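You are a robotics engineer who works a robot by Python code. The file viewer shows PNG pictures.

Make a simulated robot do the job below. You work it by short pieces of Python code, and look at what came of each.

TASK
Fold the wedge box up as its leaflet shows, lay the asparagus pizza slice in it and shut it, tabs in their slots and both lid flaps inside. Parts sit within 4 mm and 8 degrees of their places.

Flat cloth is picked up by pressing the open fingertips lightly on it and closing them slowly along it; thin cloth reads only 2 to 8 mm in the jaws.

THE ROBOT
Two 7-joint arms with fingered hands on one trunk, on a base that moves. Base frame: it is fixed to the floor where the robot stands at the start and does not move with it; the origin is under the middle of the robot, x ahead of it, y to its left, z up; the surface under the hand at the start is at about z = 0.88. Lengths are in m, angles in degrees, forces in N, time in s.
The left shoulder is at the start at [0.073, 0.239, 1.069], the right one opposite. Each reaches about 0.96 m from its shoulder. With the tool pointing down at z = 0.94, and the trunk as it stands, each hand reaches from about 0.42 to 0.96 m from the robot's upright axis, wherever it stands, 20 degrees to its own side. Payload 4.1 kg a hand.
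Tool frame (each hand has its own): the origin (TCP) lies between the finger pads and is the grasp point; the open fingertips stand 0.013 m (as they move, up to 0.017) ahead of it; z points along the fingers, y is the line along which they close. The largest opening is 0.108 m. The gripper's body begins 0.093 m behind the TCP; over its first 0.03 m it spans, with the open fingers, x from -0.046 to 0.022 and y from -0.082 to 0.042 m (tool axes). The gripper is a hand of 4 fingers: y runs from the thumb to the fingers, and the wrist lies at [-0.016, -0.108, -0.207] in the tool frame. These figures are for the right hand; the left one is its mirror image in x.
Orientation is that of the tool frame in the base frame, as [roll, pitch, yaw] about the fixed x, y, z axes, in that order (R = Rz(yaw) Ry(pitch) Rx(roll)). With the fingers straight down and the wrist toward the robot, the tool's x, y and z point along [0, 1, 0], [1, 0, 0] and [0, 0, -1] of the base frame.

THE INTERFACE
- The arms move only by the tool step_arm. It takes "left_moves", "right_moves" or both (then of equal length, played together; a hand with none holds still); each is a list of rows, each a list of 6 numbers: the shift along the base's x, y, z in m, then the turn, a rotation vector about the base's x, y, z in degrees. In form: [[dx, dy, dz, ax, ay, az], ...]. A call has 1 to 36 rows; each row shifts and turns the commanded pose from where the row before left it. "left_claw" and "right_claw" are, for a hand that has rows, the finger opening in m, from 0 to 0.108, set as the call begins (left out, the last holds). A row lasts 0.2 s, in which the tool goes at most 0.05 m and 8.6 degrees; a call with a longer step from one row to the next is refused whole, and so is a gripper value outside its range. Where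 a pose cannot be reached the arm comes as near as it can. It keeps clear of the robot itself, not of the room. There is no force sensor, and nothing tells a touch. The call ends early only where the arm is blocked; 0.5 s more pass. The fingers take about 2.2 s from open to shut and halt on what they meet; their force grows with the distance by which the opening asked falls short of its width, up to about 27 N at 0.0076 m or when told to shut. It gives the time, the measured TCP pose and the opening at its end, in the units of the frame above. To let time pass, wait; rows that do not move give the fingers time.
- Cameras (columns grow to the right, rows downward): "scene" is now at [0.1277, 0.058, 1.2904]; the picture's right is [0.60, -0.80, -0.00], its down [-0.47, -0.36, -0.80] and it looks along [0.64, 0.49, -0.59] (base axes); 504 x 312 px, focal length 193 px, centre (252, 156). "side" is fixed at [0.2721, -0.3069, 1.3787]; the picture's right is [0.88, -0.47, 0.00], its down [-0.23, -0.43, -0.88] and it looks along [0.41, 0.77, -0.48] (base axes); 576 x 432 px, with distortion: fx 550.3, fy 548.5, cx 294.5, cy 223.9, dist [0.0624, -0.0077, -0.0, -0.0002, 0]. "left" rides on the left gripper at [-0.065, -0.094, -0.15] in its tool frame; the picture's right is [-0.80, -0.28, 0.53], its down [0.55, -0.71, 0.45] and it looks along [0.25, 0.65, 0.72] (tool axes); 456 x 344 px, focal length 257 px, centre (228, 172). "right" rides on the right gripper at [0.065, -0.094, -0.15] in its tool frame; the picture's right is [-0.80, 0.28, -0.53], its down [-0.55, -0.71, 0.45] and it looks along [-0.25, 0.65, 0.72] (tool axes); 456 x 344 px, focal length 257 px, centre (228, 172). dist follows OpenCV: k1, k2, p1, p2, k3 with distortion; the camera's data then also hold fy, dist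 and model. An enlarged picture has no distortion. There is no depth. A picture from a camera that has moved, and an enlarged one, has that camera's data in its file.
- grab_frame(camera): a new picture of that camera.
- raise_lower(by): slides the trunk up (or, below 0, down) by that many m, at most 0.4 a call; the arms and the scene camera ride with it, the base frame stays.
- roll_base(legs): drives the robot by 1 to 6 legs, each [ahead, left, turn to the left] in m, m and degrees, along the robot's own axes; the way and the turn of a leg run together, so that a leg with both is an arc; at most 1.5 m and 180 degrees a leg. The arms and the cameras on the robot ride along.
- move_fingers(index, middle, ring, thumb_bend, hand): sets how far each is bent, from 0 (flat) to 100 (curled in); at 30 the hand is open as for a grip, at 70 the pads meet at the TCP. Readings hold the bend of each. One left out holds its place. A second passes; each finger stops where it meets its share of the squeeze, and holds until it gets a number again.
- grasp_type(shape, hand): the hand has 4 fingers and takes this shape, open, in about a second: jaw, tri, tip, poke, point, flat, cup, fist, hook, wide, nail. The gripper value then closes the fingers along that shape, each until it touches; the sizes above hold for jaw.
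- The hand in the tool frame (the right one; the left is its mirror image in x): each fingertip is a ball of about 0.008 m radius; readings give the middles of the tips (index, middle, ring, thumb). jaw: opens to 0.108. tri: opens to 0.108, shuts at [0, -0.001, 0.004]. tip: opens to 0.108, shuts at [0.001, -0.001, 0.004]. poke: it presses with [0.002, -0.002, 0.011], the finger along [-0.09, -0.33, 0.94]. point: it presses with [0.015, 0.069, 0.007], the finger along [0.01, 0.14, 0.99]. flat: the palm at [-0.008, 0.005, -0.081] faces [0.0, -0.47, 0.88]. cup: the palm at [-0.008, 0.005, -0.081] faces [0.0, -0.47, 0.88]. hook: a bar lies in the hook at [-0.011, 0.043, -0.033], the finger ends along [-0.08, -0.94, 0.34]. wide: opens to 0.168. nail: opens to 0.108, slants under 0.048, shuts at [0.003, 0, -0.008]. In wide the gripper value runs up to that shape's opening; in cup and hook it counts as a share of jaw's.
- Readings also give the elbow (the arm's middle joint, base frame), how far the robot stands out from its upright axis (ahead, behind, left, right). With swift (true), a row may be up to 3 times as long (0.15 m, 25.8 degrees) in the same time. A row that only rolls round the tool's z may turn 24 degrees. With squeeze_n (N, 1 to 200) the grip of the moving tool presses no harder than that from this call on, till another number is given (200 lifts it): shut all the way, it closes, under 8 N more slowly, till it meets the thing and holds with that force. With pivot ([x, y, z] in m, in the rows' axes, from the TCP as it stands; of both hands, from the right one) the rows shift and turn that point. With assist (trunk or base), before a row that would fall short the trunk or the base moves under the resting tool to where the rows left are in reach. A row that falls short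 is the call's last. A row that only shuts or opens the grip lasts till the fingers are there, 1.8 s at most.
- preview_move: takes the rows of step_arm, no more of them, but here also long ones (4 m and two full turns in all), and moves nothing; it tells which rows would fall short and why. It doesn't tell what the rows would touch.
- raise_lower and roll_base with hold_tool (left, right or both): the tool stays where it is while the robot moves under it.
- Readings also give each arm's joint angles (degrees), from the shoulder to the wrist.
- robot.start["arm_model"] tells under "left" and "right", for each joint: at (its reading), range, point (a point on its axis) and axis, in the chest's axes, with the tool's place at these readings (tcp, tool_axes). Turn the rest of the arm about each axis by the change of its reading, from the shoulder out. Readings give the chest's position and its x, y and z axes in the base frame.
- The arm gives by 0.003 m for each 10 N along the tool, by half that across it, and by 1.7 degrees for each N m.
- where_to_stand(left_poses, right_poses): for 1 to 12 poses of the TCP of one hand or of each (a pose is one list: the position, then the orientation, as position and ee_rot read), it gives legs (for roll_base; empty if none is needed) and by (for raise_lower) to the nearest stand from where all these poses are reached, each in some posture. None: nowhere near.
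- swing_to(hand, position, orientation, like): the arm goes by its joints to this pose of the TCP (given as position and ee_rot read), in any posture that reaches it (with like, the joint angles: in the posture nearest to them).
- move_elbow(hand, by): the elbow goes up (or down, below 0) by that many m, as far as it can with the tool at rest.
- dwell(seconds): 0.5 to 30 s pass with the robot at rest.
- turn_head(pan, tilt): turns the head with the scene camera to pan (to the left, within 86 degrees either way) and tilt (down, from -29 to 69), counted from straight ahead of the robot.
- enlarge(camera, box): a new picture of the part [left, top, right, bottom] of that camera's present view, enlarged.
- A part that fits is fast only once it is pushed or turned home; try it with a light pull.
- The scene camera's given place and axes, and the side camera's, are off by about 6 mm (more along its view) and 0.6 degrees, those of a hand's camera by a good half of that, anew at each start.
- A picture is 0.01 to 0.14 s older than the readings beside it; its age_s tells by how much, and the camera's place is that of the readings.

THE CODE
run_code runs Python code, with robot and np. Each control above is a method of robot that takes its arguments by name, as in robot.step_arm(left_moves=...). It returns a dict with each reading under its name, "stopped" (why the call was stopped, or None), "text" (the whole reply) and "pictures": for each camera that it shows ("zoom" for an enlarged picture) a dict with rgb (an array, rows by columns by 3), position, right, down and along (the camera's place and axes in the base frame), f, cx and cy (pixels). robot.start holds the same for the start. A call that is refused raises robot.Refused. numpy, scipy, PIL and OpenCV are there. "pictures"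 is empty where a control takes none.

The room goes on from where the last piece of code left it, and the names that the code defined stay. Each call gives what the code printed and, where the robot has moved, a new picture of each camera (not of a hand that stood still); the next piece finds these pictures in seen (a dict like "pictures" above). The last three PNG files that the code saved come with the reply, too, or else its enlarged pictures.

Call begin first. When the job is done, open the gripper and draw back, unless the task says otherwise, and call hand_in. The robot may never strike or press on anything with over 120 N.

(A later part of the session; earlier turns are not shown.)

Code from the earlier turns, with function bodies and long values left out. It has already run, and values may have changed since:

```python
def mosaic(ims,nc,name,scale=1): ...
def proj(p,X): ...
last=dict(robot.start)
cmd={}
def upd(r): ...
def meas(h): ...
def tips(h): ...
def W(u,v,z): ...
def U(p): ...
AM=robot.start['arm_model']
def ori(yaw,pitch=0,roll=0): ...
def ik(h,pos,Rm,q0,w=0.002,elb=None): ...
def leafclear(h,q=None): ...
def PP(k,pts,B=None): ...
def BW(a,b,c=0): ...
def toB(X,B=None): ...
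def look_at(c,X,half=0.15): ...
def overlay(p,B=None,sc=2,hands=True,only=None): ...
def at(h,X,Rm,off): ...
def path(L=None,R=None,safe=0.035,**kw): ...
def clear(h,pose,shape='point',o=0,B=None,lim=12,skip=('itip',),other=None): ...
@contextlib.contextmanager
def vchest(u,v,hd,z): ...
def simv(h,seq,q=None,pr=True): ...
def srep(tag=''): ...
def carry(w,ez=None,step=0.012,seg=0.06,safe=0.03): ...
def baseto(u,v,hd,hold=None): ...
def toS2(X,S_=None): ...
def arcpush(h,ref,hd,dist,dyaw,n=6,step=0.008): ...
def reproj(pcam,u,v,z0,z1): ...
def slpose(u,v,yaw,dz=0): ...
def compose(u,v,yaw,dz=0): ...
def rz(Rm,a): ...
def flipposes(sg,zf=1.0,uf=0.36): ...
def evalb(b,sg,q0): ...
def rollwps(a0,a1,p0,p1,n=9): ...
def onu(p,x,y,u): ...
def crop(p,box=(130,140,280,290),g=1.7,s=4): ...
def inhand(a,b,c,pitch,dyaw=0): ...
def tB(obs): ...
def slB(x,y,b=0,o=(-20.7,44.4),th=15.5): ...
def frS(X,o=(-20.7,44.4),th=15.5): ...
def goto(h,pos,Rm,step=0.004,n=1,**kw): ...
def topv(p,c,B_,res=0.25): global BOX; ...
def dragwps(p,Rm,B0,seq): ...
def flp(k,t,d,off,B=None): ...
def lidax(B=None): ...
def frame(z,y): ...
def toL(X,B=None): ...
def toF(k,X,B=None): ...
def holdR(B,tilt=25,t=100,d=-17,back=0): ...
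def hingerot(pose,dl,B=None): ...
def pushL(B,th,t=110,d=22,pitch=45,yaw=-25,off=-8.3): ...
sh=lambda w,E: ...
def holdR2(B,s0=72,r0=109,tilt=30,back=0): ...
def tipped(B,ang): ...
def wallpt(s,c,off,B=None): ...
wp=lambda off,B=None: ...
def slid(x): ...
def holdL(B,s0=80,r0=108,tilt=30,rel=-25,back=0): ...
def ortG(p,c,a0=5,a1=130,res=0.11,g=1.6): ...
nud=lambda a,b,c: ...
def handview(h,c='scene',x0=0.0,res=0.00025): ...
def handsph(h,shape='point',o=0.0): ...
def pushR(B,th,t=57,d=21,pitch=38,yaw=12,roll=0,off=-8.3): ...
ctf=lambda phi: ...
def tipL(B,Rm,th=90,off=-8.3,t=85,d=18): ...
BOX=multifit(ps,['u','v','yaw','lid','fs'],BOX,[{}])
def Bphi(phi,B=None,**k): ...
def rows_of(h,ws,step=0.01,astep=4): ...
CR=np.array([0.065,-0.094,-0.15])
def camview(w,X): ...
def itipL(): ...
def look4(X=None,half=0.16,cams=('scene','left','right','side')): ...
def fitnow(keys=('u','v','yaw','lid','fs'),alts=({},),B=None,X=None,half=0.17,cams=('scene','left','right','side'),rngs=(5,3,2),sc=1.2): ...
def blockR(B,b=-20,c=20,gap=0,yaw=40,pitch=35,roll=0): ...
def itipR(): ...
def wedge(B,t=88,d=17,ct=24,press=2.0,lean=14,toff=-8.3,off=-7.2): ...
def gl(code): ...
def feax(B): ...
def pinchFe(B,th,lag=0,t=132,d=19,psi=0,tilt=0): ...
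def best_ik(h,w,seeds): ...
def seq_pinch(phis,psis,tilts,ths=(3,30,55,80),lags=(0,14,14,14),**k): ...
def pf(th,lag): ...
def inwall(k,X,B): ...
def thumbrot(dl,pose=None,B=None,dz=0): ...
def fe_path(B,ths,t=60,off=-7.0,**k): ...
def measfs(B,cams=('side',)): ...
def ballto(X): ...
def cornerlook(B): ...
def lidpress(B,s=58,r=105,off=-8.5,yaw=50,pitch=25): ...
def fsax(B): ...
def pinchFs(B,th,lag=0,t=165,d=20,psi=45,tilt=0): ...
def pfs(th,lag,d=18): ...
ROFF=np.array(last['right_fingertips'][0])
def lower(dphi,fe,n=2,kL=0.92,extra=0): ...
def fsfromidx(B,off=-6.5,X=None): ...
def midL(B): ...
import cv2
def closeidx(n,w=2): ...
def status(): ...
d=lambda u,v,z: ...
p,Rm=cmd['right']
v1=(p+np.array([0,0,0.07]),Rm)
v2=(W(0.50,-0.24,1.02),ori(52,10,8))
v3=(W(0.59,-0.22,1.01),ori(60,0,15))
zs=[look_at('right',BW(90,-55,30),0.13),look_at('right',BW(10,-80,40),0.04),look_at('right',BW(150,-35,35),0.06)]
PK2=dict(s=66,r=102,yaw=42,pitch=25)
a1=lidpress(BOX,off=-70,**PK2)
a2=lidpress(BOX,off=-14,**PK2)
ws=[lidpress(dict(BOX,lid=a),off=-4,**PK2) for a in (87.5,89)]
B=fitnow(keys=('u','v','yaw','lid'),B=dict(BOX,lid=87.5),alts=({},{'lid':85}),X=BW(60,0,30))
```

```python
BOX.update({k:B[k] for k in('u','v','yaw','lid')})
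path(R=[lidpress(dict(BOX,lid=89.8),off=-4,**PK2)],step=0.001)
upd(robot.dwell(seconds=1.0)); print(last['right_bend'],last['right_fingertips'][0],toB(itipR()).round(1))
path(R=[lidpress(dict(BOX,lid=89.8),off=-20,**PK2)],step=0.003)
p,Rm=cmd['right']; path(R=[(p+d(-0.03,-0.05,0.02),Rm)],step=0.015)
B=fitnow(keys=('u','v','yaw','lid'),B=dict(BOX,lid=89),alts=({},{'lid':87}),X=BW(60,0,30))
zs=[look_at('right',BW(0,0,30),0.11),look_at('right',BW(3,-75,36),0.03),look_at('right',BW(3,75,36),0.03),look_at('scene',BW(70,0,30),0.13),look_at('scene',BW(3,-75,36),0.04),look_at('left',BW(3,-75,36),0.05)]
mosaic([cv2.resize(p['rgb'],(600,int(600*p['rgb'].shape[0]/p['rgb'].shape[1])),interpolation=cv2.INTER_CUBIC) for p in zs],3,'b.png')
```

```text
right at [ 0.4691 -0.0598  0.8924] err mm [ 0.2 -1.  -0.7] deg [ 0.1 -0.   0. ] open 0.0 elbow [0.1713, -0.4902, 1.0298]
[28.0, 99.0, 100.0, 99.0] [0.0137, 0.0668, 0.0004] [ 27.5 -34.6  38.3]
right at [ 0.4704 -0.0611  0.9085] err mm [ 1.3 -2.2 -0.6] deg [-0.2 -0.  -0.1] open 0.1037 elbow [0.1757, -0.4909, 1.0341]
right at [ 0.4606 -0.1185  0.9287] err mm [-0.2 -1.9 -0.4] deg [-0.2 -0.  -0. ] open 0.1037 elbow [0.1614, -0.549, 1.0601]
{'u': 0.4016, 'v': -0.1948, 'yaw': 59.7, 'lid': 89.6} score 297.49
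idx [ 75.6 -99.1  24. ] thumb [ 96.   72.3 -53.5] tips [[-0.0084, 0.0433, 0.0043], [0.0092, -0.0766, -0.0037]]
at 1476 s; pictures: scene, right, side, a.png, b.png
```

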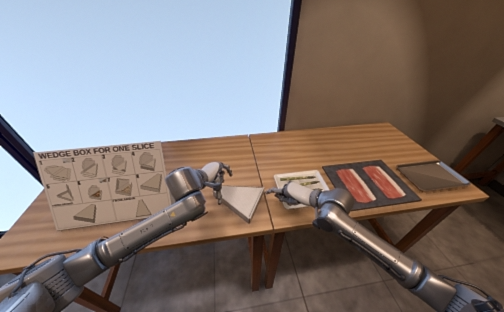

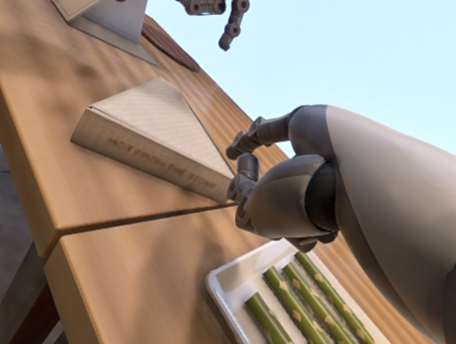

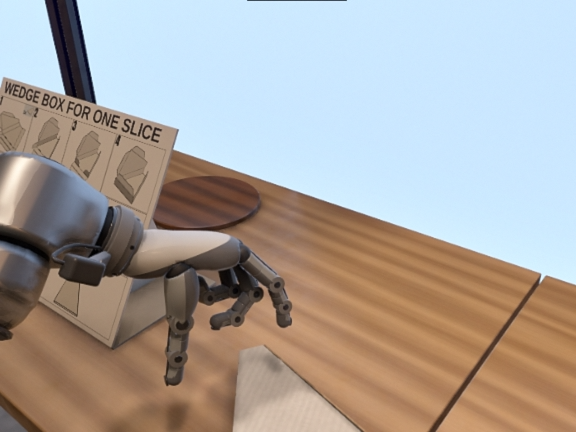

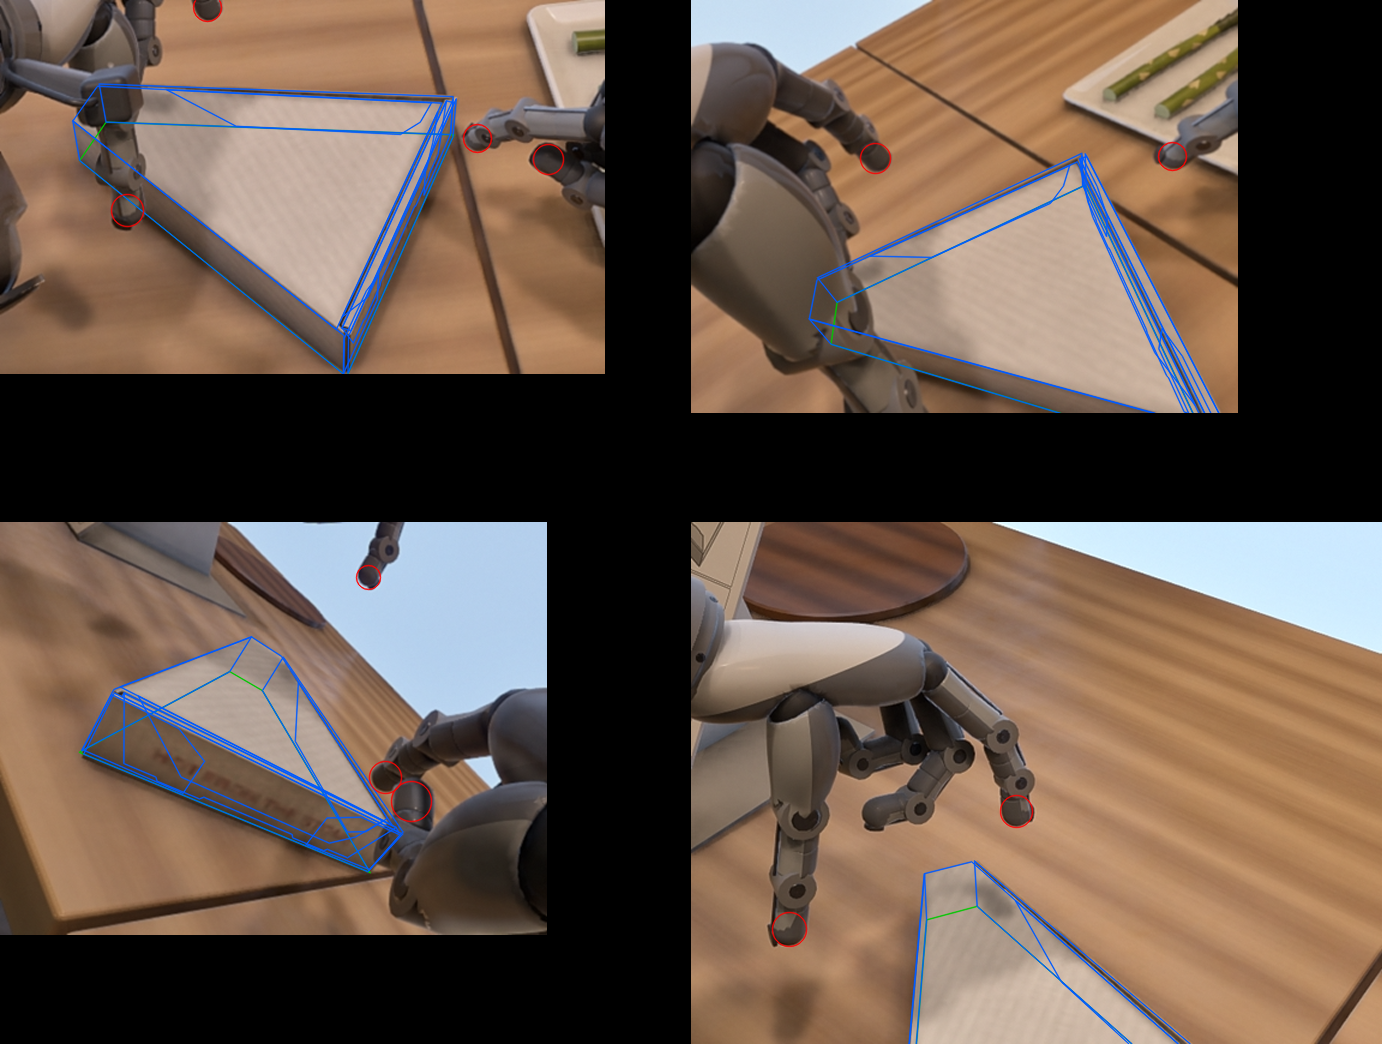

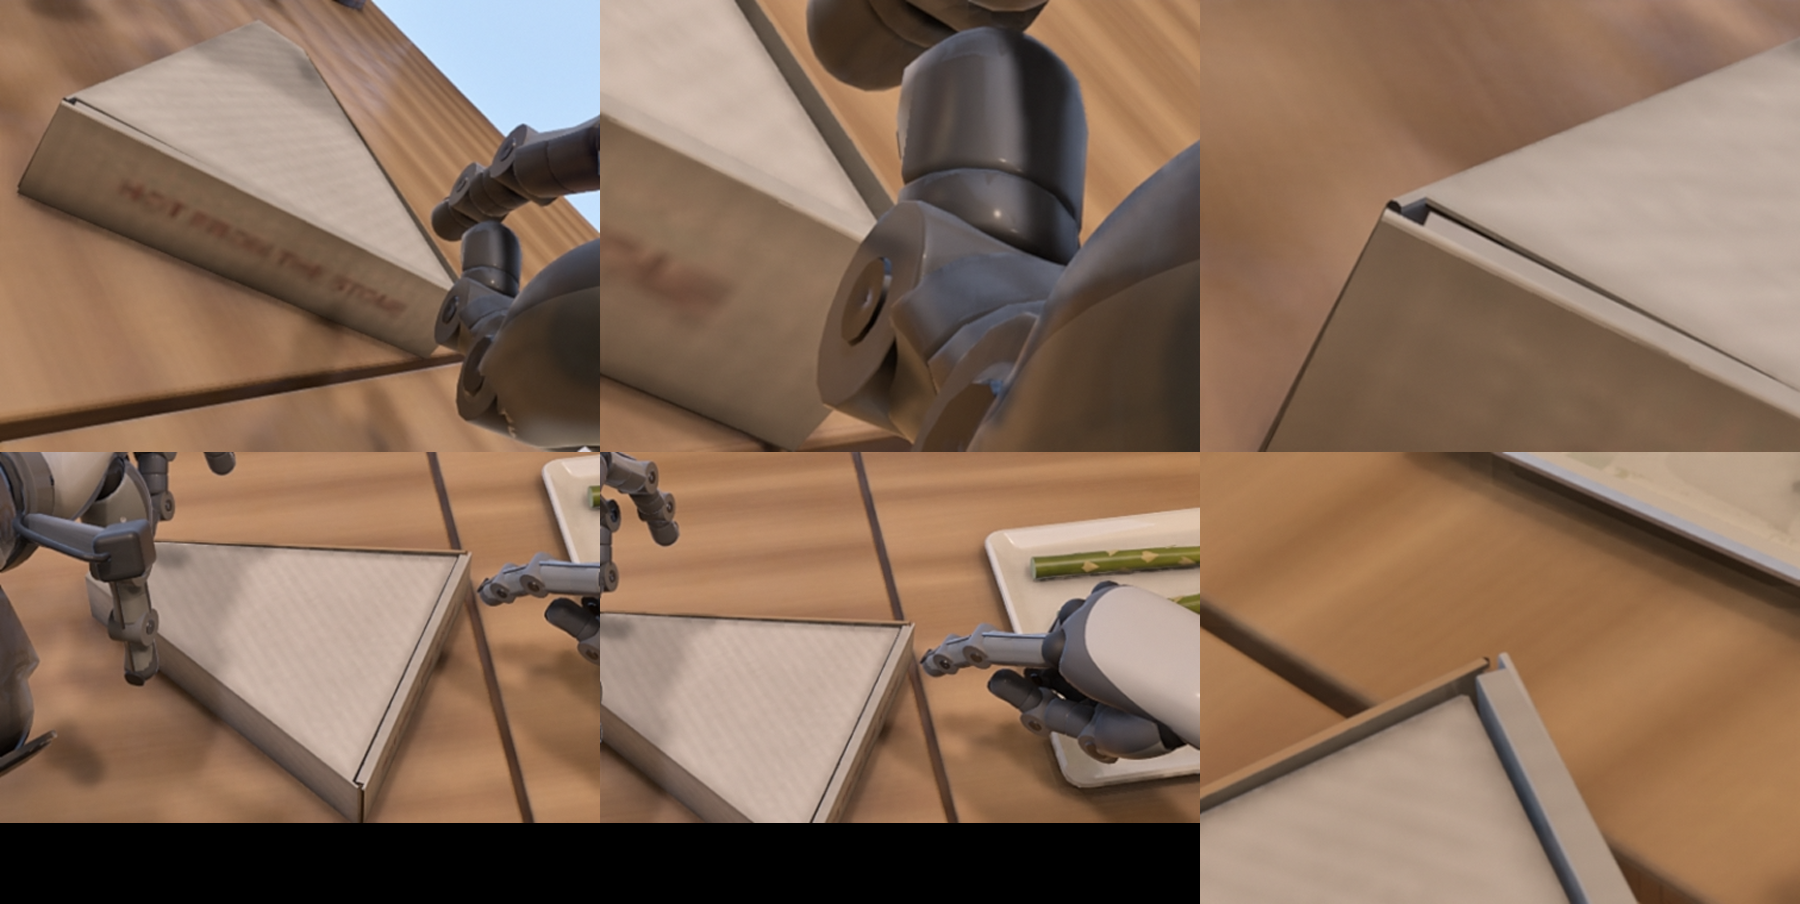

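```python
BOX.update({k:B[k] for k in('u','v','yaw','lid')})
Xc=BW(5,-80,36)
zc=[look_at(c,Xc,0.025) for c in ('left','scene')]
p,Rm=cmd['right']
path(R=[(p+np.array([0,0,0.07]),Rm),v2,v3],step=0.02,astep=5)
zr=look_at('right',Xc,0.025)
zs=[look_at('right',BW(90,-45,30),0.14),look_at('right',BW(170,-25,35),0.05),look_at('side',BW(170,-15,36),0.04)]
rs=lambda im: cv2.resize(im,(600,int(600*im.shape[0]/im.shape[1])),interpolation=cv2.INTER_CUBIC)
mosaic([rs(p['rgb']) for p in zc+[zr]]+[rs(p['rgb']) for p in zs],3,'b.png')
for p in zc+[zr]: print(p['rgb'].shape,round(p['f']),U(p['position']).round(3),'mm/px(600)',round(np.linalg.norm(p['position']-Xc)*1000/p['f']*p['rgb'].shape[1]/600,3))
```

```text
right at [0.6307 0.0247 1.01  ] err mm [ 1.5 -1.1  0. ] deg [ 0.1  0.2 -0. ] open 0.1037 elbow [0.3862, -0.2661, 1.2404]
(344, 456, 3) 1603 [ 0.31  -0.066  1.146] mm/px(600) 0.154
(312, 504, 3) 1203 [-0.071 -0.097  1.575] mm/px(600) 0.603
(344, 456, 3) 1603 [ 0.522 -0.292  1.176] mm/px(600) 0.128
at 1479 s; pictures: scene, right, side, b.png
```

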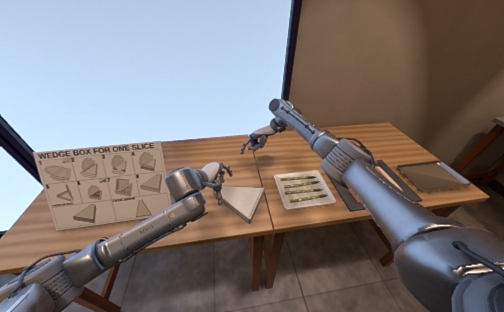

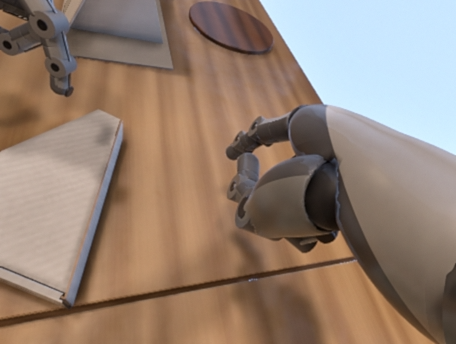

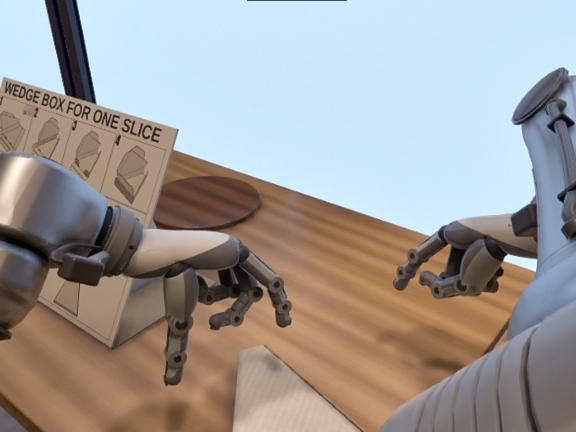

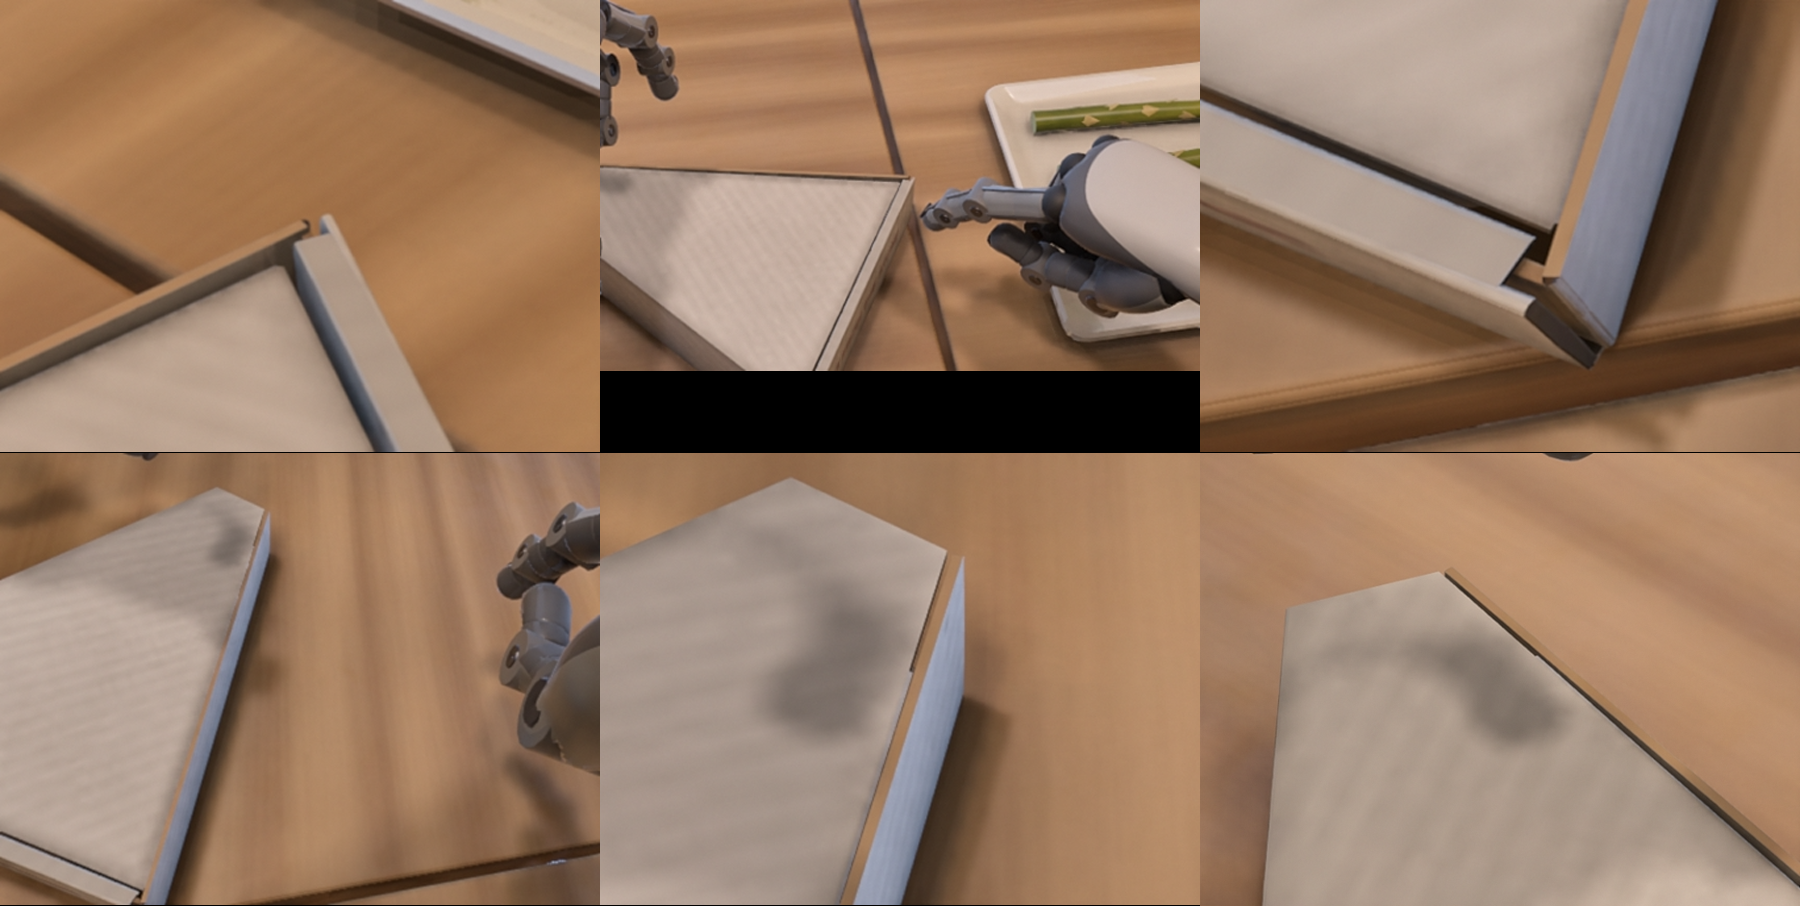

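```python
from scipy.ndimage import map_coordinates
A0=BW(2,-86.7,36.4); A1=BW(203.7,-16,36.4); e=(A0-A1)/np.linalg.norm(A0-A1)   # t from the tip to the rear
def strip(cam,ts,half=0.03):
    out=[]
    for t in ts:
        X=A1+e*t/1000; p=look_at(cam,X,half); vdir=(X-p['position']); vdir-=e*(vdir@e); vdir/=np.linalg.norm(vdir); up=np.cross(e,vdir); up*=np.sign(up[2])
        S_=np.arange(-9,9.01,0.05); Tt=np.arange(-6,6.01,0.25)
        P_=X+up*S_[:,None,None]/1000+e*Tt[None,:,None]/1000
        uv=np.array(proj(p,P_.reshape(-1,3)))[...,:2].reshape(len(S_),len(Tt),2)
        im=np.stack([map_coordinates(p['rgb'][...,c].astype(float),[uv[...,1],uv[...,0]],order=1) for c in range(3)],-1)
        out.append((t,S_,im,np.degrees(np.arcsin(-vdir[2]))))
    return out
ts=[55,80,105,130,155,180,195]
so=strip('left',ts)
rows=[]
for t,S_,im,el in so:
    g=im.mean((1,2)); rows.append(np.repeat(im[::-1],3,axis=1).astype(np.uint8))
    dg=np.gradient(g,S_); i0=g.argmin(); lo=dg[:i0].argmin() if i0>0 else 0; hi=i0+dg[i0:i0+70].argmax()
    print(t,'elev',round(el,1),'lid edge',round(S_[lo],2),'wall top',round(S_[hi],2),'width',round(S_[hi]-S_[lo],2))
mosaic([cv2.resize(r,None,fx=1.6,fy=1.6) for r in rows],7,'b.png')
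```

```text
55 elev 49.1 lid edge -2.65 wall top -1.65 width 1.0
80 elev 49.1 lid edge -3.0 wall top -1.7 width 1.3
105 elev 49.1 lid edge -3.35 wall top -1.75 width 1.6
130 elev 49.1 lid edge -3.75 wall top -1.85 width 1.9
155 elev 49.1 lid edge -4.05 wall top -1.85 width 2.2
180 elev 49.1 lid edge -4.4 wall top -1.95 width 2.45
195 elev 49.1 lid edge -4.5 wall top -1.9 width 2.6
at 1479 s; pictures: b.png
```

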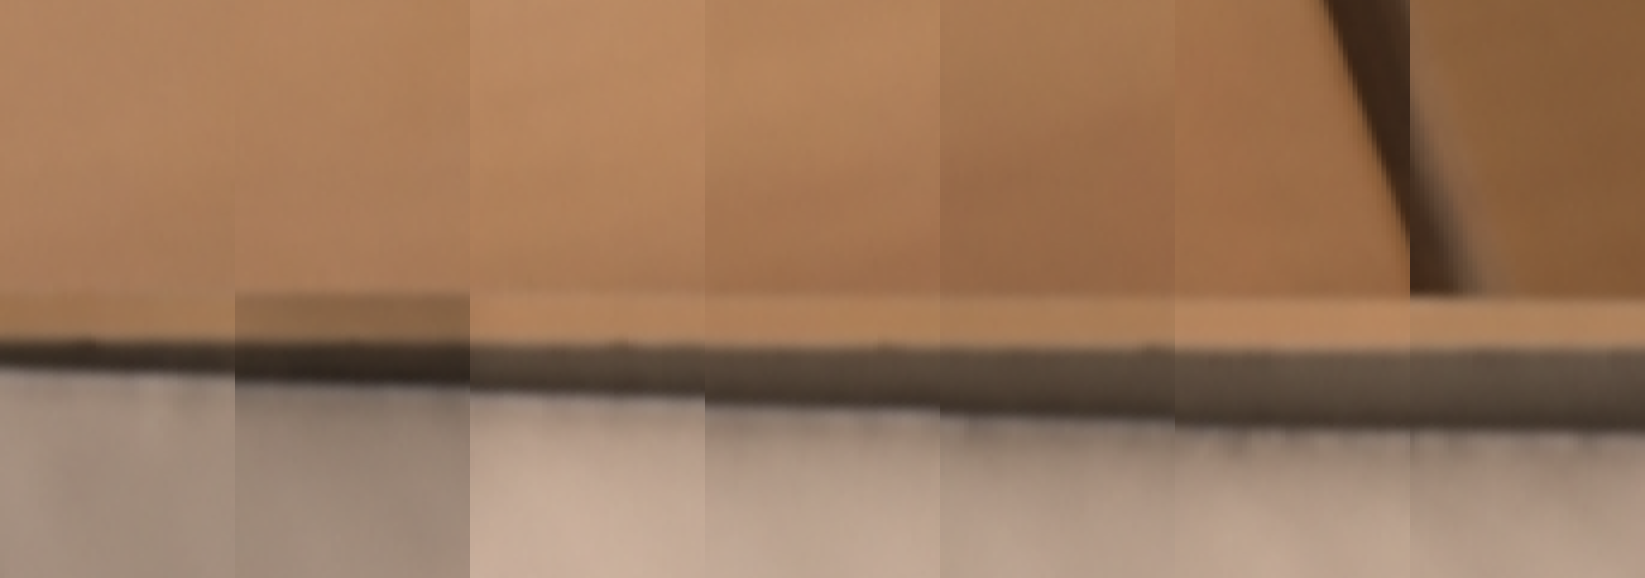

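```python
def tilt(cam='left',ts=(60,90,120,150,180,195),show_=True,B=None):
    global A0,A1,e
    B=B or BOX; A0=PP('floor',[2,-86.7,36.4],B); A1=PP('floor',[203.7,-16,36.4],B); e=(A0-A1)/np.linalg.norm(A0-A1)
    so=strip(cam,ts); ws_=[]; rows=[]
    for t,S_,im,el in so:
        g=im.mean((1,2)); rows.append(np.repeat(im[::-1],3,axis=1).astype(np.uint8))
        dg=np.gradient(g,S_); i0=g.argmin(); lo=dg[:max(i0,1)].argmin(); hi=i0+dg[i0:i0+70].argmax(); ws_.append(S_[hi]-S_[lo])
    k,c=np.polyfit(ts,ws_,1); a=np.degrees(k/np.cos(np.radians(el))/0.624)
    print('widths',np.round(ws_,2),'elev',round(el,1),'tilt past level',round(a,2),'corner mm',round(np.radians(a)*165,1))
    if show_: mosaic([cv2.resize(r,None,fx=1.6,fy=1.0) for r in rows],len(rows),'b.png')
    return a
tilt()
for i in range(2):
    upd(robot.dwell(seconds=30)); tilt()
```

```text
widths [1.05 1.4  1.75 2.1  2.45 2.6 ] elev 49.1 tilt past level 1.62 corner mm 4.7
widths [1.05 1.4  1.75 2.1  2.45 2.65] elev 49.2 tilt past level 1.65 corner mm 4.8
widths [1.05 1.4  1.75 2.1  2.45 2.6 ] elev 49.2 tilt past level 1.62 corner mm 4.7
at 1539 s; pictures: scene, side, b.png
```

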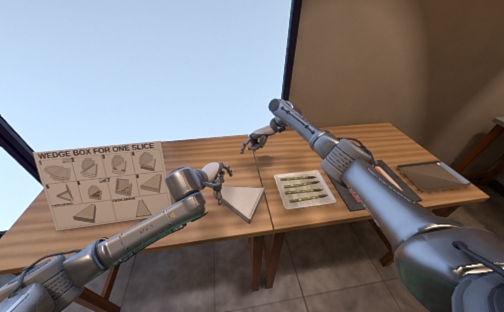

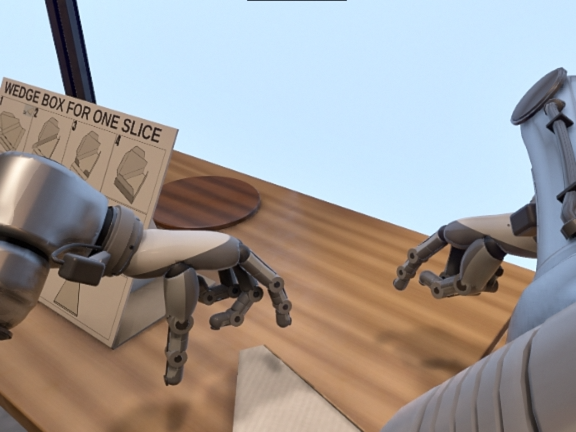

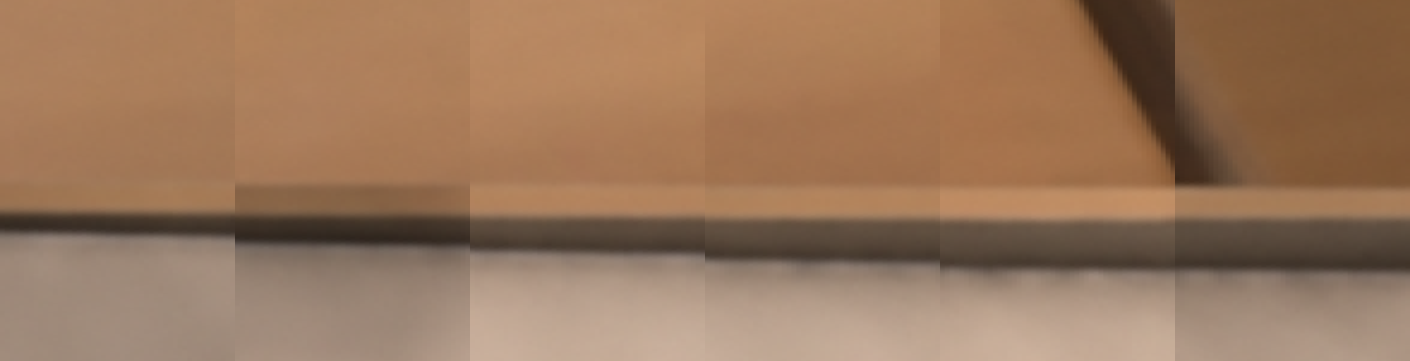

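```python
r=robot.enlarge(camera='side',box=[84,200,164,270]); a=r['pictures']['zoom']['rgb']
r=robot.enlarge(camera='scene',box=[100,165,170,225]); b=r['pictures']['zoom']['rgb']
r=robot.enlarge(camera='scene',box=[50,180,120,232]); c=r['pictures']['zoom']['rgb']
mosaic([rs(a),rs(b),rs(c)],3,'b.png')
```

```text
at 1539 s; pictures: b.png
```

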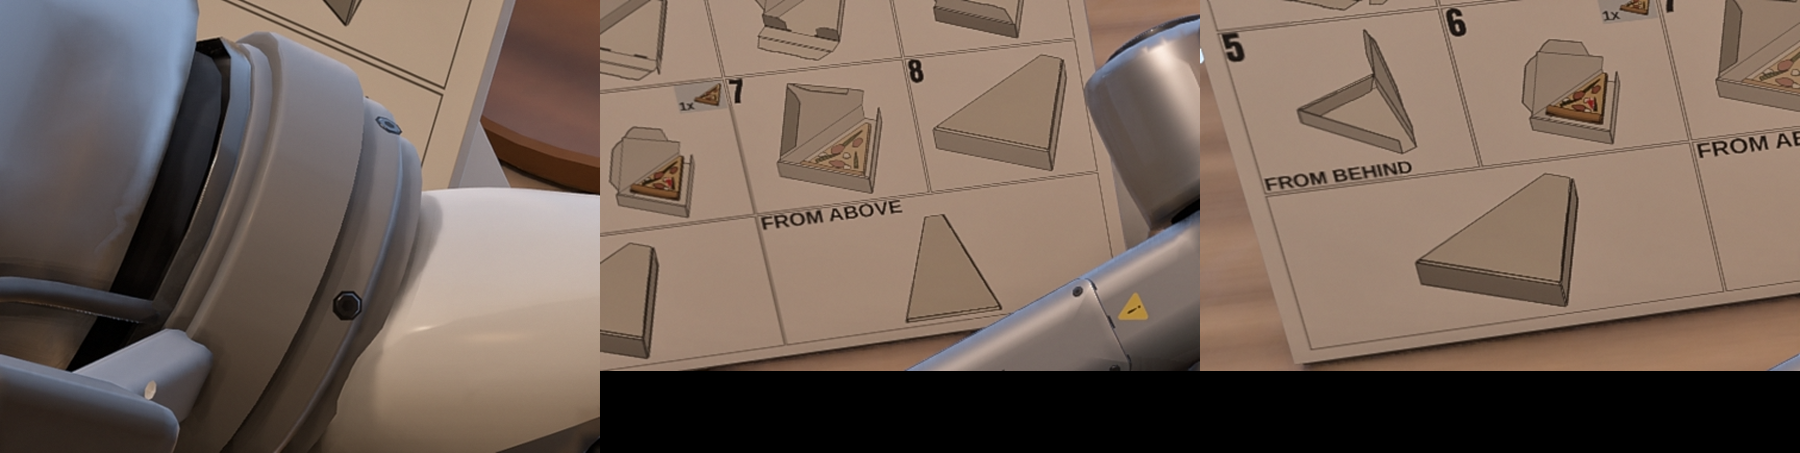

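```python
upd(robot.step_arm(left_moves=[[0]*6],squeeze_n=30))
upd(robot.move_fingers(hand='left',middle=100,ring=100,thumb_bend=0)); upd(robot.move_fingers(hand='left',index=74)); upd(robot.dwell(seconds=1.5))
print(last['left_bend'],last['left_fingertips'])
print(np.array(AM['left']['range']).round(0).tolist(), last['trunk travel left (down, up)'])
X=tips('left')[0]+np.array([0,0,0.02])
zs=[look_at(c,X,0.07) for c in ('side','right','left')]
mosaic([rs(overlay(p,BOX,sc=1.0)) for p in zs],3,'b.png')
q0=np.array(last['left_joint angles'],float)
for yaw in (20,35,50,65):
    for pitch in (-12,-22,-32):
        Rm=ori(yaw,pitch,0); w=at('left',BW(203,-4,26),Rm,last['left_fingertips'][0])
        s=''
        for bu,z in ((-0.205,1.35),(-0.12,1.35),(-0.12,1.45)):
            with vchest(bu,-0.09,2.9,z):
                q,e=ik('left',w[0],w[1],q0); s+=' | %s e%.2f leaf%.2f'%(q.round(0).astype(int),e,leafclear('left',q))
        print(yaw,pitch,s)
```

```text
[74.0, 100.0, 100.0, 3.0] [[-0.0063, -0.0018, -0.0022], [0.011, -0.0081, -0.0619], [0.027, -0.0104, -0.0682], [0.0098, -0.0819, -0.0068]]
[[-66.0, 170.0], [-23.0, 147.0], [-147.0, 147.0], [2.0, 144.0], [-164.0, 164.0], [-115.0, 115.0], [-172.0, 172.0]] [-0.856, 0.084]
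20 -12  | [ 51  15 -57  71  27 -82  76] e0.00 leaf0.11 | [ 42  19 -57  92  21 -92  82] e0.00 leaf0.11 | [ 38  15 -61  77  16 -79  82] e0.00 leaf0.11
20 -22  | [ 55  14 -54  64  38 -83  69] e0.00 leaf0.10 | [ 45  20 -55  87  34 -93  79] e0.00 leaf0.10 | [ 42  15 -59  73  29 -79  76] e0.00 leaf0.10
20 -32  | [ 59  10 -51  51  48 -84  61] e0.00 leaf0.08 | [ 48  19 -52  81  45 -94  74] e0.00 leaf0.07 | [ 45  13 -56  65  40 -81  69] e0.00 leaf0.08
35 -12  | [ 51  12 -54  68  23 -88  88] e0.00 leaf0.10 | [  41   15  -54   89   17 -100   92] e0.00 leaf0.10 | [ 37  12 -58  75  13 -85  93] e0.00 leaf0.10
35 -22  | [ 54  12 -52  63  34 -88  83] e0.00 leaf0.10 | [ 43  16 -51  86  29 -99  90] e0.00 leaf0.10 | [ 40  13 -55  72  25 -85  89] e0.00 leaf0.10
35 -32  | [ 57  10 -49  54  45 -87  76] e0.00 leaf0.08 | [ 46  17 -49  82  41 -98  87] e0.00 leaf0.08 | [ 43  13 -53  67  37 -84  83] e0.00 leaf0.08
50 -12  | [ 52   8 -52  64  21 -94 100] e0.00 leaf0.10 | [  40   10  -50   85   13 -106  102] e0.00 leaf0.10 | [ 37   8 -55  71  11 -92 104] e0.00 leaf0.10
50 -22  | [ 53   9 -49  62  31 -92  96] e0.00 leaf0.09 | [  41   12  -47   85   24 -104  101] e0.00 leaf0.09 | [ 39  10 -52  71  22 -90 101] e0.00 leaf0.09
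50 -32  | [ 55  10 -46  57  41 -91  91] e0.00 leaf0.08 | [  43   15  -44   83   36 -102  100] e0.00 leaf0.08 | [ 40  11 -49  68  33 -88  96] e0.00 leaf0.08
65 -12  | [ 53   4 -49  58  20 -99 111] e0.00 leaf0.09 | [  40    5  -46   80   10 -112  112] e0.00 leaf0.09 | [ 38   4 -52  66  10 -97 116] e0.00 leaf0.09
65 -22  | [ 53   7 -45  59  28 -97 109] e0.00 leaf0.08 | [  41   10  -45   83   23 -109  114] e0.00 leaf0.08 | [ 38   7 -48  69  19 -94 113] e0.00 leaf0.08
65 -32  | [ 53   9 -42  59  37 -94 105] e0.00 leaf0.08 | [  40   11  -39   83   30 -106  111] e0.00 leaf0.08 | [ 38   9 -45  69  29 -91 109] e0.00 leaf0.08
at 1544 s; pictures: scene, left, side, b.png
```

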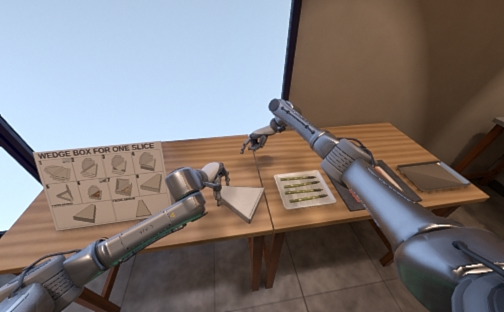

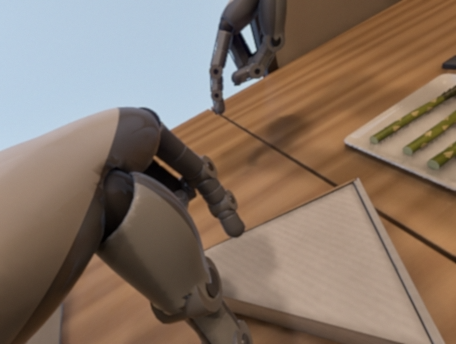

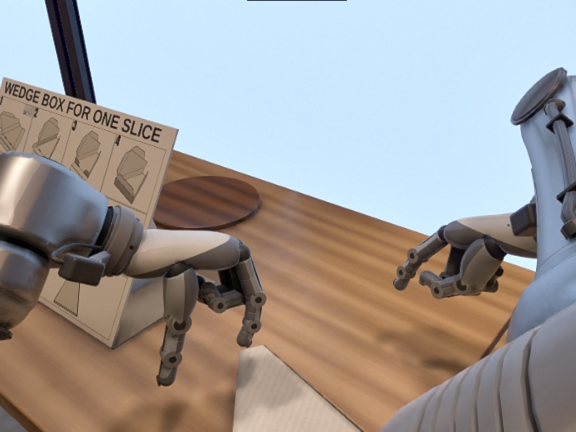

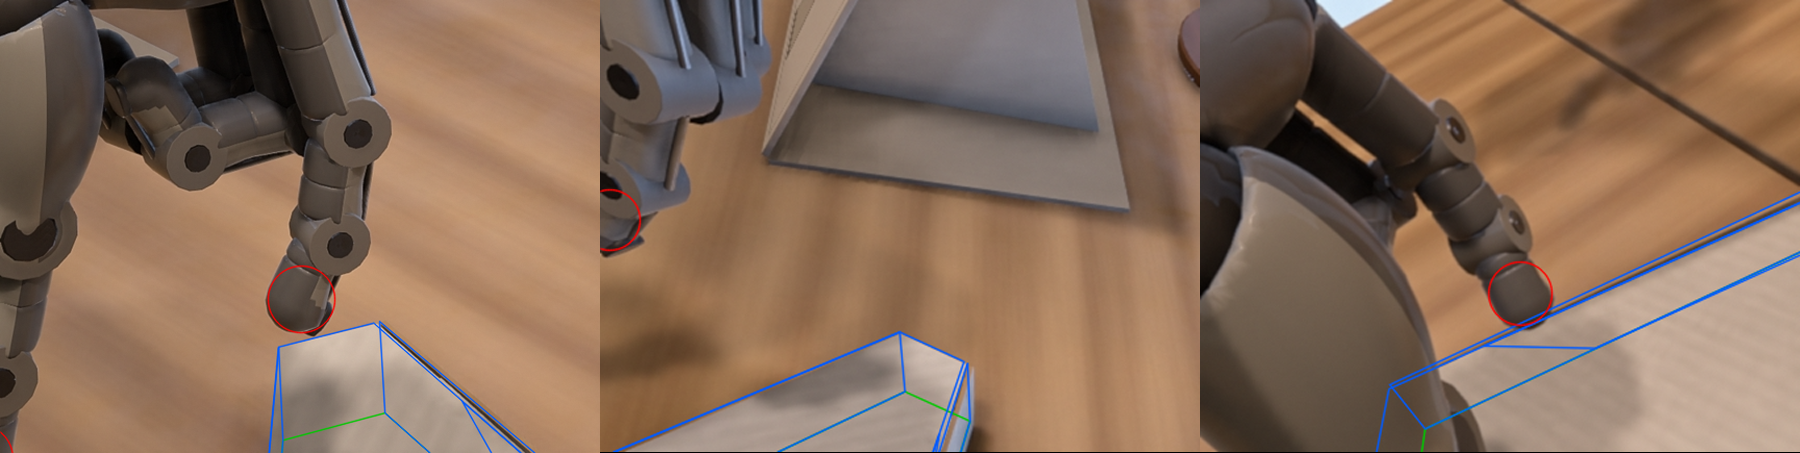

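```python
def intool(p,xy,x0,h='left'):
    o=np.array(p['position']); dv=np.array(p['along'])+np.array(p['right'])*(xy[0]-p['cx'])/p['f']+np.array(p['down'])*(xy[1]-p['cy'])/p['f']
    t0,Rm=meas(h); o=Rm.T@(o-t0); dv=Rm.T@dv; return ((o+dv*(x0-o[0])/dv[0])*1000).round(1)
k=576/600
print('74: DIP',intool(zs[0],(340*k,245*k),-0.017),'PIP',intool(zs[0],(356*k,134*k),-0.017),'ball',intool(zs[0],(300*k,298*k),-0.0075))
upd(robot.move_fingers(hand='left',index=79)); upd(robot.dwell(seconds=1.0))
print(last['left_bend'],last['left_fingertips'])
X=tips('left')[0]+np.array([0,0,0.02]); zs=[look_at(c,X,0.05) for c in ('side','scene')]
mosaic([overlay(p,BOX,sc=1.0) for p in zs],2,'b.png')
```

```text
74: DIP [-17.    9.5 -14.3] PIP [-17.   24.5 -36.3] ball [-7.5 -2.2 -3.3]
[79.0, 100.0, 100.0, 3.0] [[-0.0049, -0.0105, -0.0125], [0.011, -0.0081, -0.0619], [0.027, -0.0104, -0.0682], [0.0103, -0.0819, -0.0083]]
at 1546 s; pictures: scene, left, side, b.png
```

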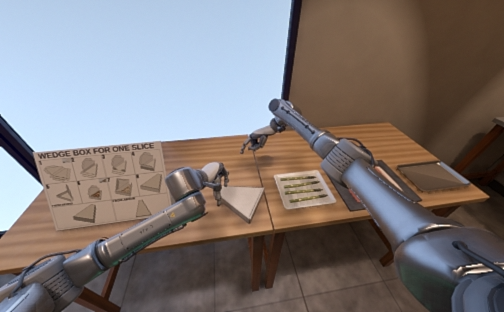

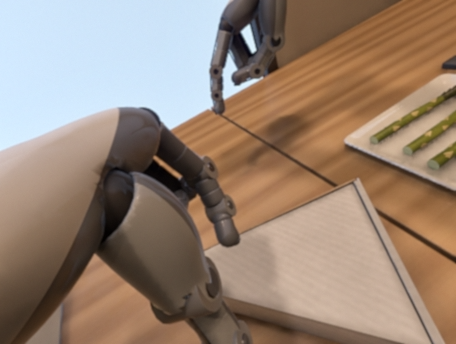

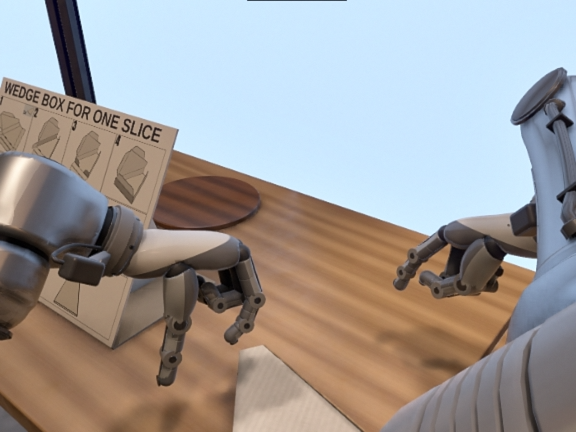

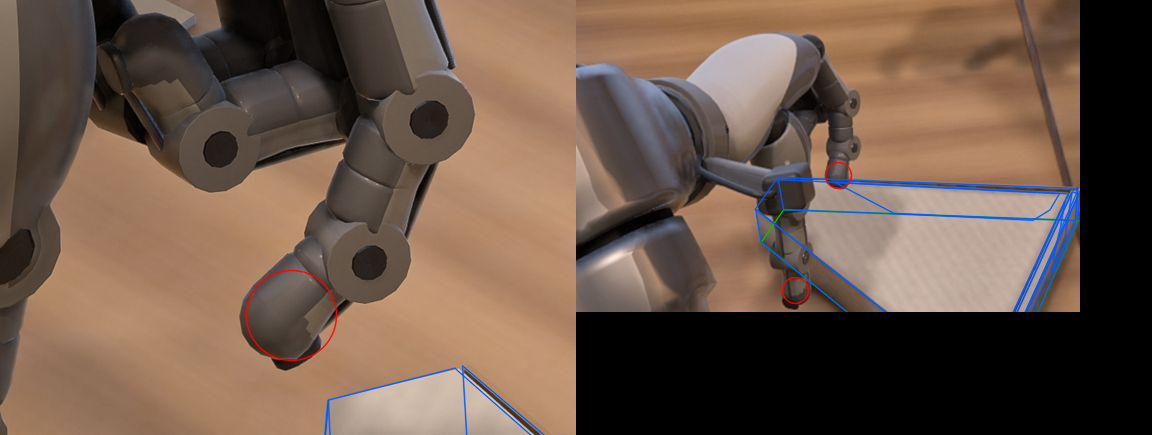

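```python
print('79: DIP',intool(zs[0],(367,262),-0.016),'PIP',intool(zs[0],(429,119),-0.016),'ball',intool(zs[0],(285,312),-0.006),'midDIP',intool(zs[0],(220,148),0.003))
HI=np.array([-0.0056,-0.0105,-0.0128]); HT=np.array([0.010,-0.082,-0.008])
def hookL(a,b,c,yaw=58,pitch=-30): return at('left',BW(a,b,c),ori(yaw,pitch,0),HI)
def rim(t,c,out=1.0,yaw=48,pitch=28):
    P_=np.array([203.7,-16])+(np.array([2,-86.7])-[203.7,-16])*t/213.7+out*np.array([0.331,-0.944])
    return at('right',BW(*P_,c),ori(yaw,pitch),ROFF)
hw=hookL(200,-4,27); rw=rim(115,40.5)
for nm,x in(('thumb',HT),('DIP',[-0.007,0.005,-0.018]),('PIP',[-0.008,0.023,-0.038]),('midDIP',[0.011,-0.003,-0.043]),('cam',[-0.065,-0.094,-0.15]),('wrist',[0.016,-0.108,-0.207])):
    X=hw[0]+hw[1]@np.array(x); print(nm,toB(X).round(0),U(X).round(3))
print('right',clear('right',rw,'point',0,BOX,lim=60,other=('left',hw,'jaw',0.108)))
print('right cam',U(rw[0]+rw[1]@CR).round(3))
h0=hookL(235,-4,110,yaw=20,pitch=-8); h1=hookL(232,-4,90); h2=hookL(228,-4,22)
simv('left',[(None,w,None) for w in (h0,h1,h2,hw)])
r0=rim(115,110); simv('right',[(None,w,None) for w in (v2,r0,rw)])
print(U(itipR()).round(3),U(tips('left')[0]).round(3))
```

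```text
79: DIP [-16.    3.1 -18.9] PIP [-16.   24.4 -35.6] ball [ -6.  -11.5 -14.4] midDIP [  3.   -6.6 -43.9]
thumb [136.  14.  59.] [ 0.459 -0.07   0.941]
DIP [216.  -6.  24.] [ 0.516 -0.011  0.906]
PIP [242.  -8.  32.] [0.53  0.01  0.914]
midDIP [222.  12.  49.] [0.503 0.003 0.932]
cam [194. -63. 188.] [ 0.554 -0.059  1.07 ]
wrist [213.  17. 244.] [ 0.494 -0.002  1.126]
right {'floor': ('thumb', 31), 'wr': ('ring', -4), 'er': ('thumb', 5), 'lid': ('thumb', -4), 'fs': ('ring', -1), 'fe': ('thumb', -1), 'end': ('thumb', -1), 'sp': ('thumb', -1), 'inn': ('thumb', -1), 'table': ('thumb', 33), 'hand': ('itip', 'ttip', 68)}
right cam [ 0.317 -0.264  0.98 ]
[-0.21 -0.09  2.9   1.35] [0.53 0.01 0.98] [ 55.  20. -55.  78.  28. -86.  75.] err 0.0 leaf 0.078 box 0.04 elb [0.19 0.22 1.16] 
[-0.21 -0.09  2.9   1.35] [0.52 0.01 0.96] [ 57.  12. -41.  61.  39. -98.  97.] err 0.0 leaf 0.053 box 0.074 elb [0.2  0.17 1.16] 
[-0.21 -0.09  2.9   1.35] [0.52 0.01 0.89] [ 55.   9. -44.  52.  38. -89.  96.] err 0.0 leaf 0.057 box 0.032 elb [0.19 0.15 1.15] 
[-0.21 -0.09  2.9   1.35] [ 0.5  -0.02  0.89] [ 54.   8. -44.  56.  37. -91.  99.] err 0.0 leaf 0.085 box 0.01 elb [0.19 0.15 1.14] 
[-0.21 -0.09  2.9   1.35] [ 0.5  -0.24  1.02] [ 39.  43. -31.  95.  73. -60. -11.] err 0.0 leaf 0.348 box 0.174 elb [ 0.14 -0.53  1.15] 
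[-0.21 -0.09  2.9   1.35] [ 0.47 -0.19  0.96] [ 20.  33. -29. 104.  49. -39. -10.] err 0.0 leaf 0.339 box 0.098 elb [ 0.05 -0.5   1.05] 
[-0.21 -0.09  2.9   1.35] [ 0.47 -0.19  0.89] [ 19.  31. -32.  96.  53. -31. -18.] err 0.0 leaf 0.336 box 0.029 elb [ 0.04 -0.49  1.04] 
[ 0.612 -0.156  1.014] [ 0.424 -0.074  1.02 ]
at 1546 s; pictures: none, as the robot has not moved
```

```python
for t in (110,130):
  for yaw in (48,65):
    for pitch in (5,12,18):
        w=rim(t,40.5,yaw=yaw,pitch=pitch); c=clear('right',w,'point',0,BOX,lim=70,other=('left',hw,'jaw',0.108))
        q,e=ik('right',w[0],w[1],np.array([19,31,-32,96,53,-31,-18.]))
        print(t,yaw,pitch,{k:c[k] for k in ('lid','wr','sp','hand') if k in c},q.round(0),round(e,2))
```

```text
110 48 5 {'lid': ('index', 14), 'wr': ('index', 13), 'sp': ('ring', 31), 'hand': ('itip', 'ttip', 64)} [ 30.  32. -36.  98.  44. -59.  -1.] 0.0
110 48 12 {'lid': ('index', 14), 'wr': ('index', 13), 'sp': ('ring', 22), 'hand': ('itip', 'ttip', 64)} [ 26.  32. -34.  99.  44. -51.  -4.] 0.0
110 48 18 {'lid': ('thumb', 7), 'wr': ('ring', 9), 'sp': ('ring', 15), 'hand': ('itip', 'ttip', 64)} [ 22.  31. -32.  98.  45. -44.  -9.] 0.0
110 65 5 {'lid': ('index', 14), 'wr': ('index', 13), 'sp': ('thumb', 35), 'hand': ('itip', 'ttip', 64)} [ 37.  36. -39.  89.  67. -58. -25.] 0.0
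110 65 12 {'lid': ('index', 14), 'wr': ('index', 13), 'sp': ('thumb', 25), 'hand': ('itip', 'ttip', 64)} [ 34.  36. -36.  88.  71. -52. -31.] 0.0
110 65 18 {'lid': ('thumb', 8), 'wr': ('thumb', 8), 'sp': ('thumb', 16), 'hand': ('itip', 'ttip', 64)} [ 31.  34. -33.  87.  76. -49. -39.] 0.0
130 48 5 {'lid': ('index', 15), 'wr': ('index', 13), 'sp': ('thumb', 25), 'hand': ('itip', 'ttip', 81)} [ 29.  34. -36.  99.  46. -58.  -2.] 0.0
130 48 12 {'lid': ('index', 14), 'wr': ('index', 13), 'sp': ('mid', 17), 'hand': ('itip', 'ttip', 81)} [ 24.  34. -33. 100.  46. -50.  -5.] 0.0
130 48 18 {'lid': ('thumb', 7), 'wr': ('ring', 9), 'sp': ('mid', 9), 'hand': ('itip', 'ttip', 82)} [ 21.  33. -32.  99.  48. -43. -10.] 0.0
130 65 5 {'lid': ('index', 15), 'wr': ('index', 13), 'sp': ('thumb', 26), 'hand': ('itip', 'ttip', 81)} [ 36.  38. -38.  90.  69. -58. -27.] 0.0
130 65 12 {'lid': ('index', 14), 'wr': ('index', 13), 'sp': ('thumb', 18), 'hand': ('itip', 'ttip', 81)} [ 33.  37. -35.  89.  73. -52. -33.] 0.0
130 65 18 {'lid': ('thumb', 8), 'wr': ('thumb', 8), 'sp': ('thumb', 10), 'hand': ('itip', 'ttip', 81)} [ 30.  36. -31.  88.  78. -49. -41.] 0.0
at 1546 s; pictures: none, as the robot has not moved
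```

```python
RK=dict(yaw=55,pitch=8)
path(R=[v2,rim(120,110,**RK)],step=0.02,astep=5); path(R=[rim(120,50,**RK)],step=0.012)
h0=hookL(215,0,120,yaw=20,pitch=-8); h1=hookL(222,-4,95); h2=hookL(224,-4,50)
simv('left',[(None,w,None) for w in (h0,h1,h2)])
path(L=[h0,h1],step=0.015,astep=5); path(L=[h2],step=0.01)
print('left ball',toB(tips('left')[0]).round(1),'thumb',toB(tips('left')[3]).round(1),'right ball',toB(itipR()).round(1))
zs=[look_at(c,BW(200,-4,32),0.06) for c in ('side','left','scene')]+[look_at(c,itipR(),0.04) for c in ('right','left','scene')]
mosaic([rs(overlay(p,BOX,sc=1.0)) for p in zs],3,'b.png')
```

```text
right at [ 0.5149 -0.0109  0.9814] err mm [ 1.4 -1.7 -1.8] deg [ 0.1 -0.1  0.3] open 0.1037 elbow [0.3208, -0.4402, 1.1376]
right at [ 0.5147 -0.0118  0.9224] err mm [ 1.2 -2.6 -0.8] deg [ 0.1 -0.   0.3] open 0.1037 elbow [0.3054, -0.4336, 1.1127]
[-0.21 -0.09  2.9   1.35] [ 0.52 -0.    0.99] [ 55.  20. -55.  81.  28. -90.  76.] err 0.0 leaf 0.092 box 0.039 elb [0.19 0.22 1.16] 
[-0.21 -0.09  2.9   1.35] [0.51 0.   0.96] [ 56.  12. -41.  63.  38. -99.  98.] err 0.0 leaf 0.058 box 0.072 elb [0.2  0.17 1.16] 
[-0.21 -0.09  2.9   1.35] [0.51 0.   0.92] [ 55.  10. -43.  57.  37. -93.  97.] err 0.0 leaf 0.062 box 0.041 elb [0.2  0.16 1.15] 
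left at [0.4749 0.198  0.9602] err mm [ 1.5 -1.2 -0.7] deg [ 0.3  0.1 -0. ] open 0.0569 elbow [0.1168, 0.2422, 1.1667]
left at [0.4756 0.2024 0.9147] err mm [ 1.9  1.2 -1.2] deg [ 0.3  0.1 -0.2] open 0.0569 elbow [0.1171, 0.2304, 1.1528]
left ball [225.2  -5.1  48.5] thumb [161.6  12.2  80.3] right ball [ 88.1 -56.8  49.9]
at 1555 s; pictures: scene, right, left, side, b.png
```

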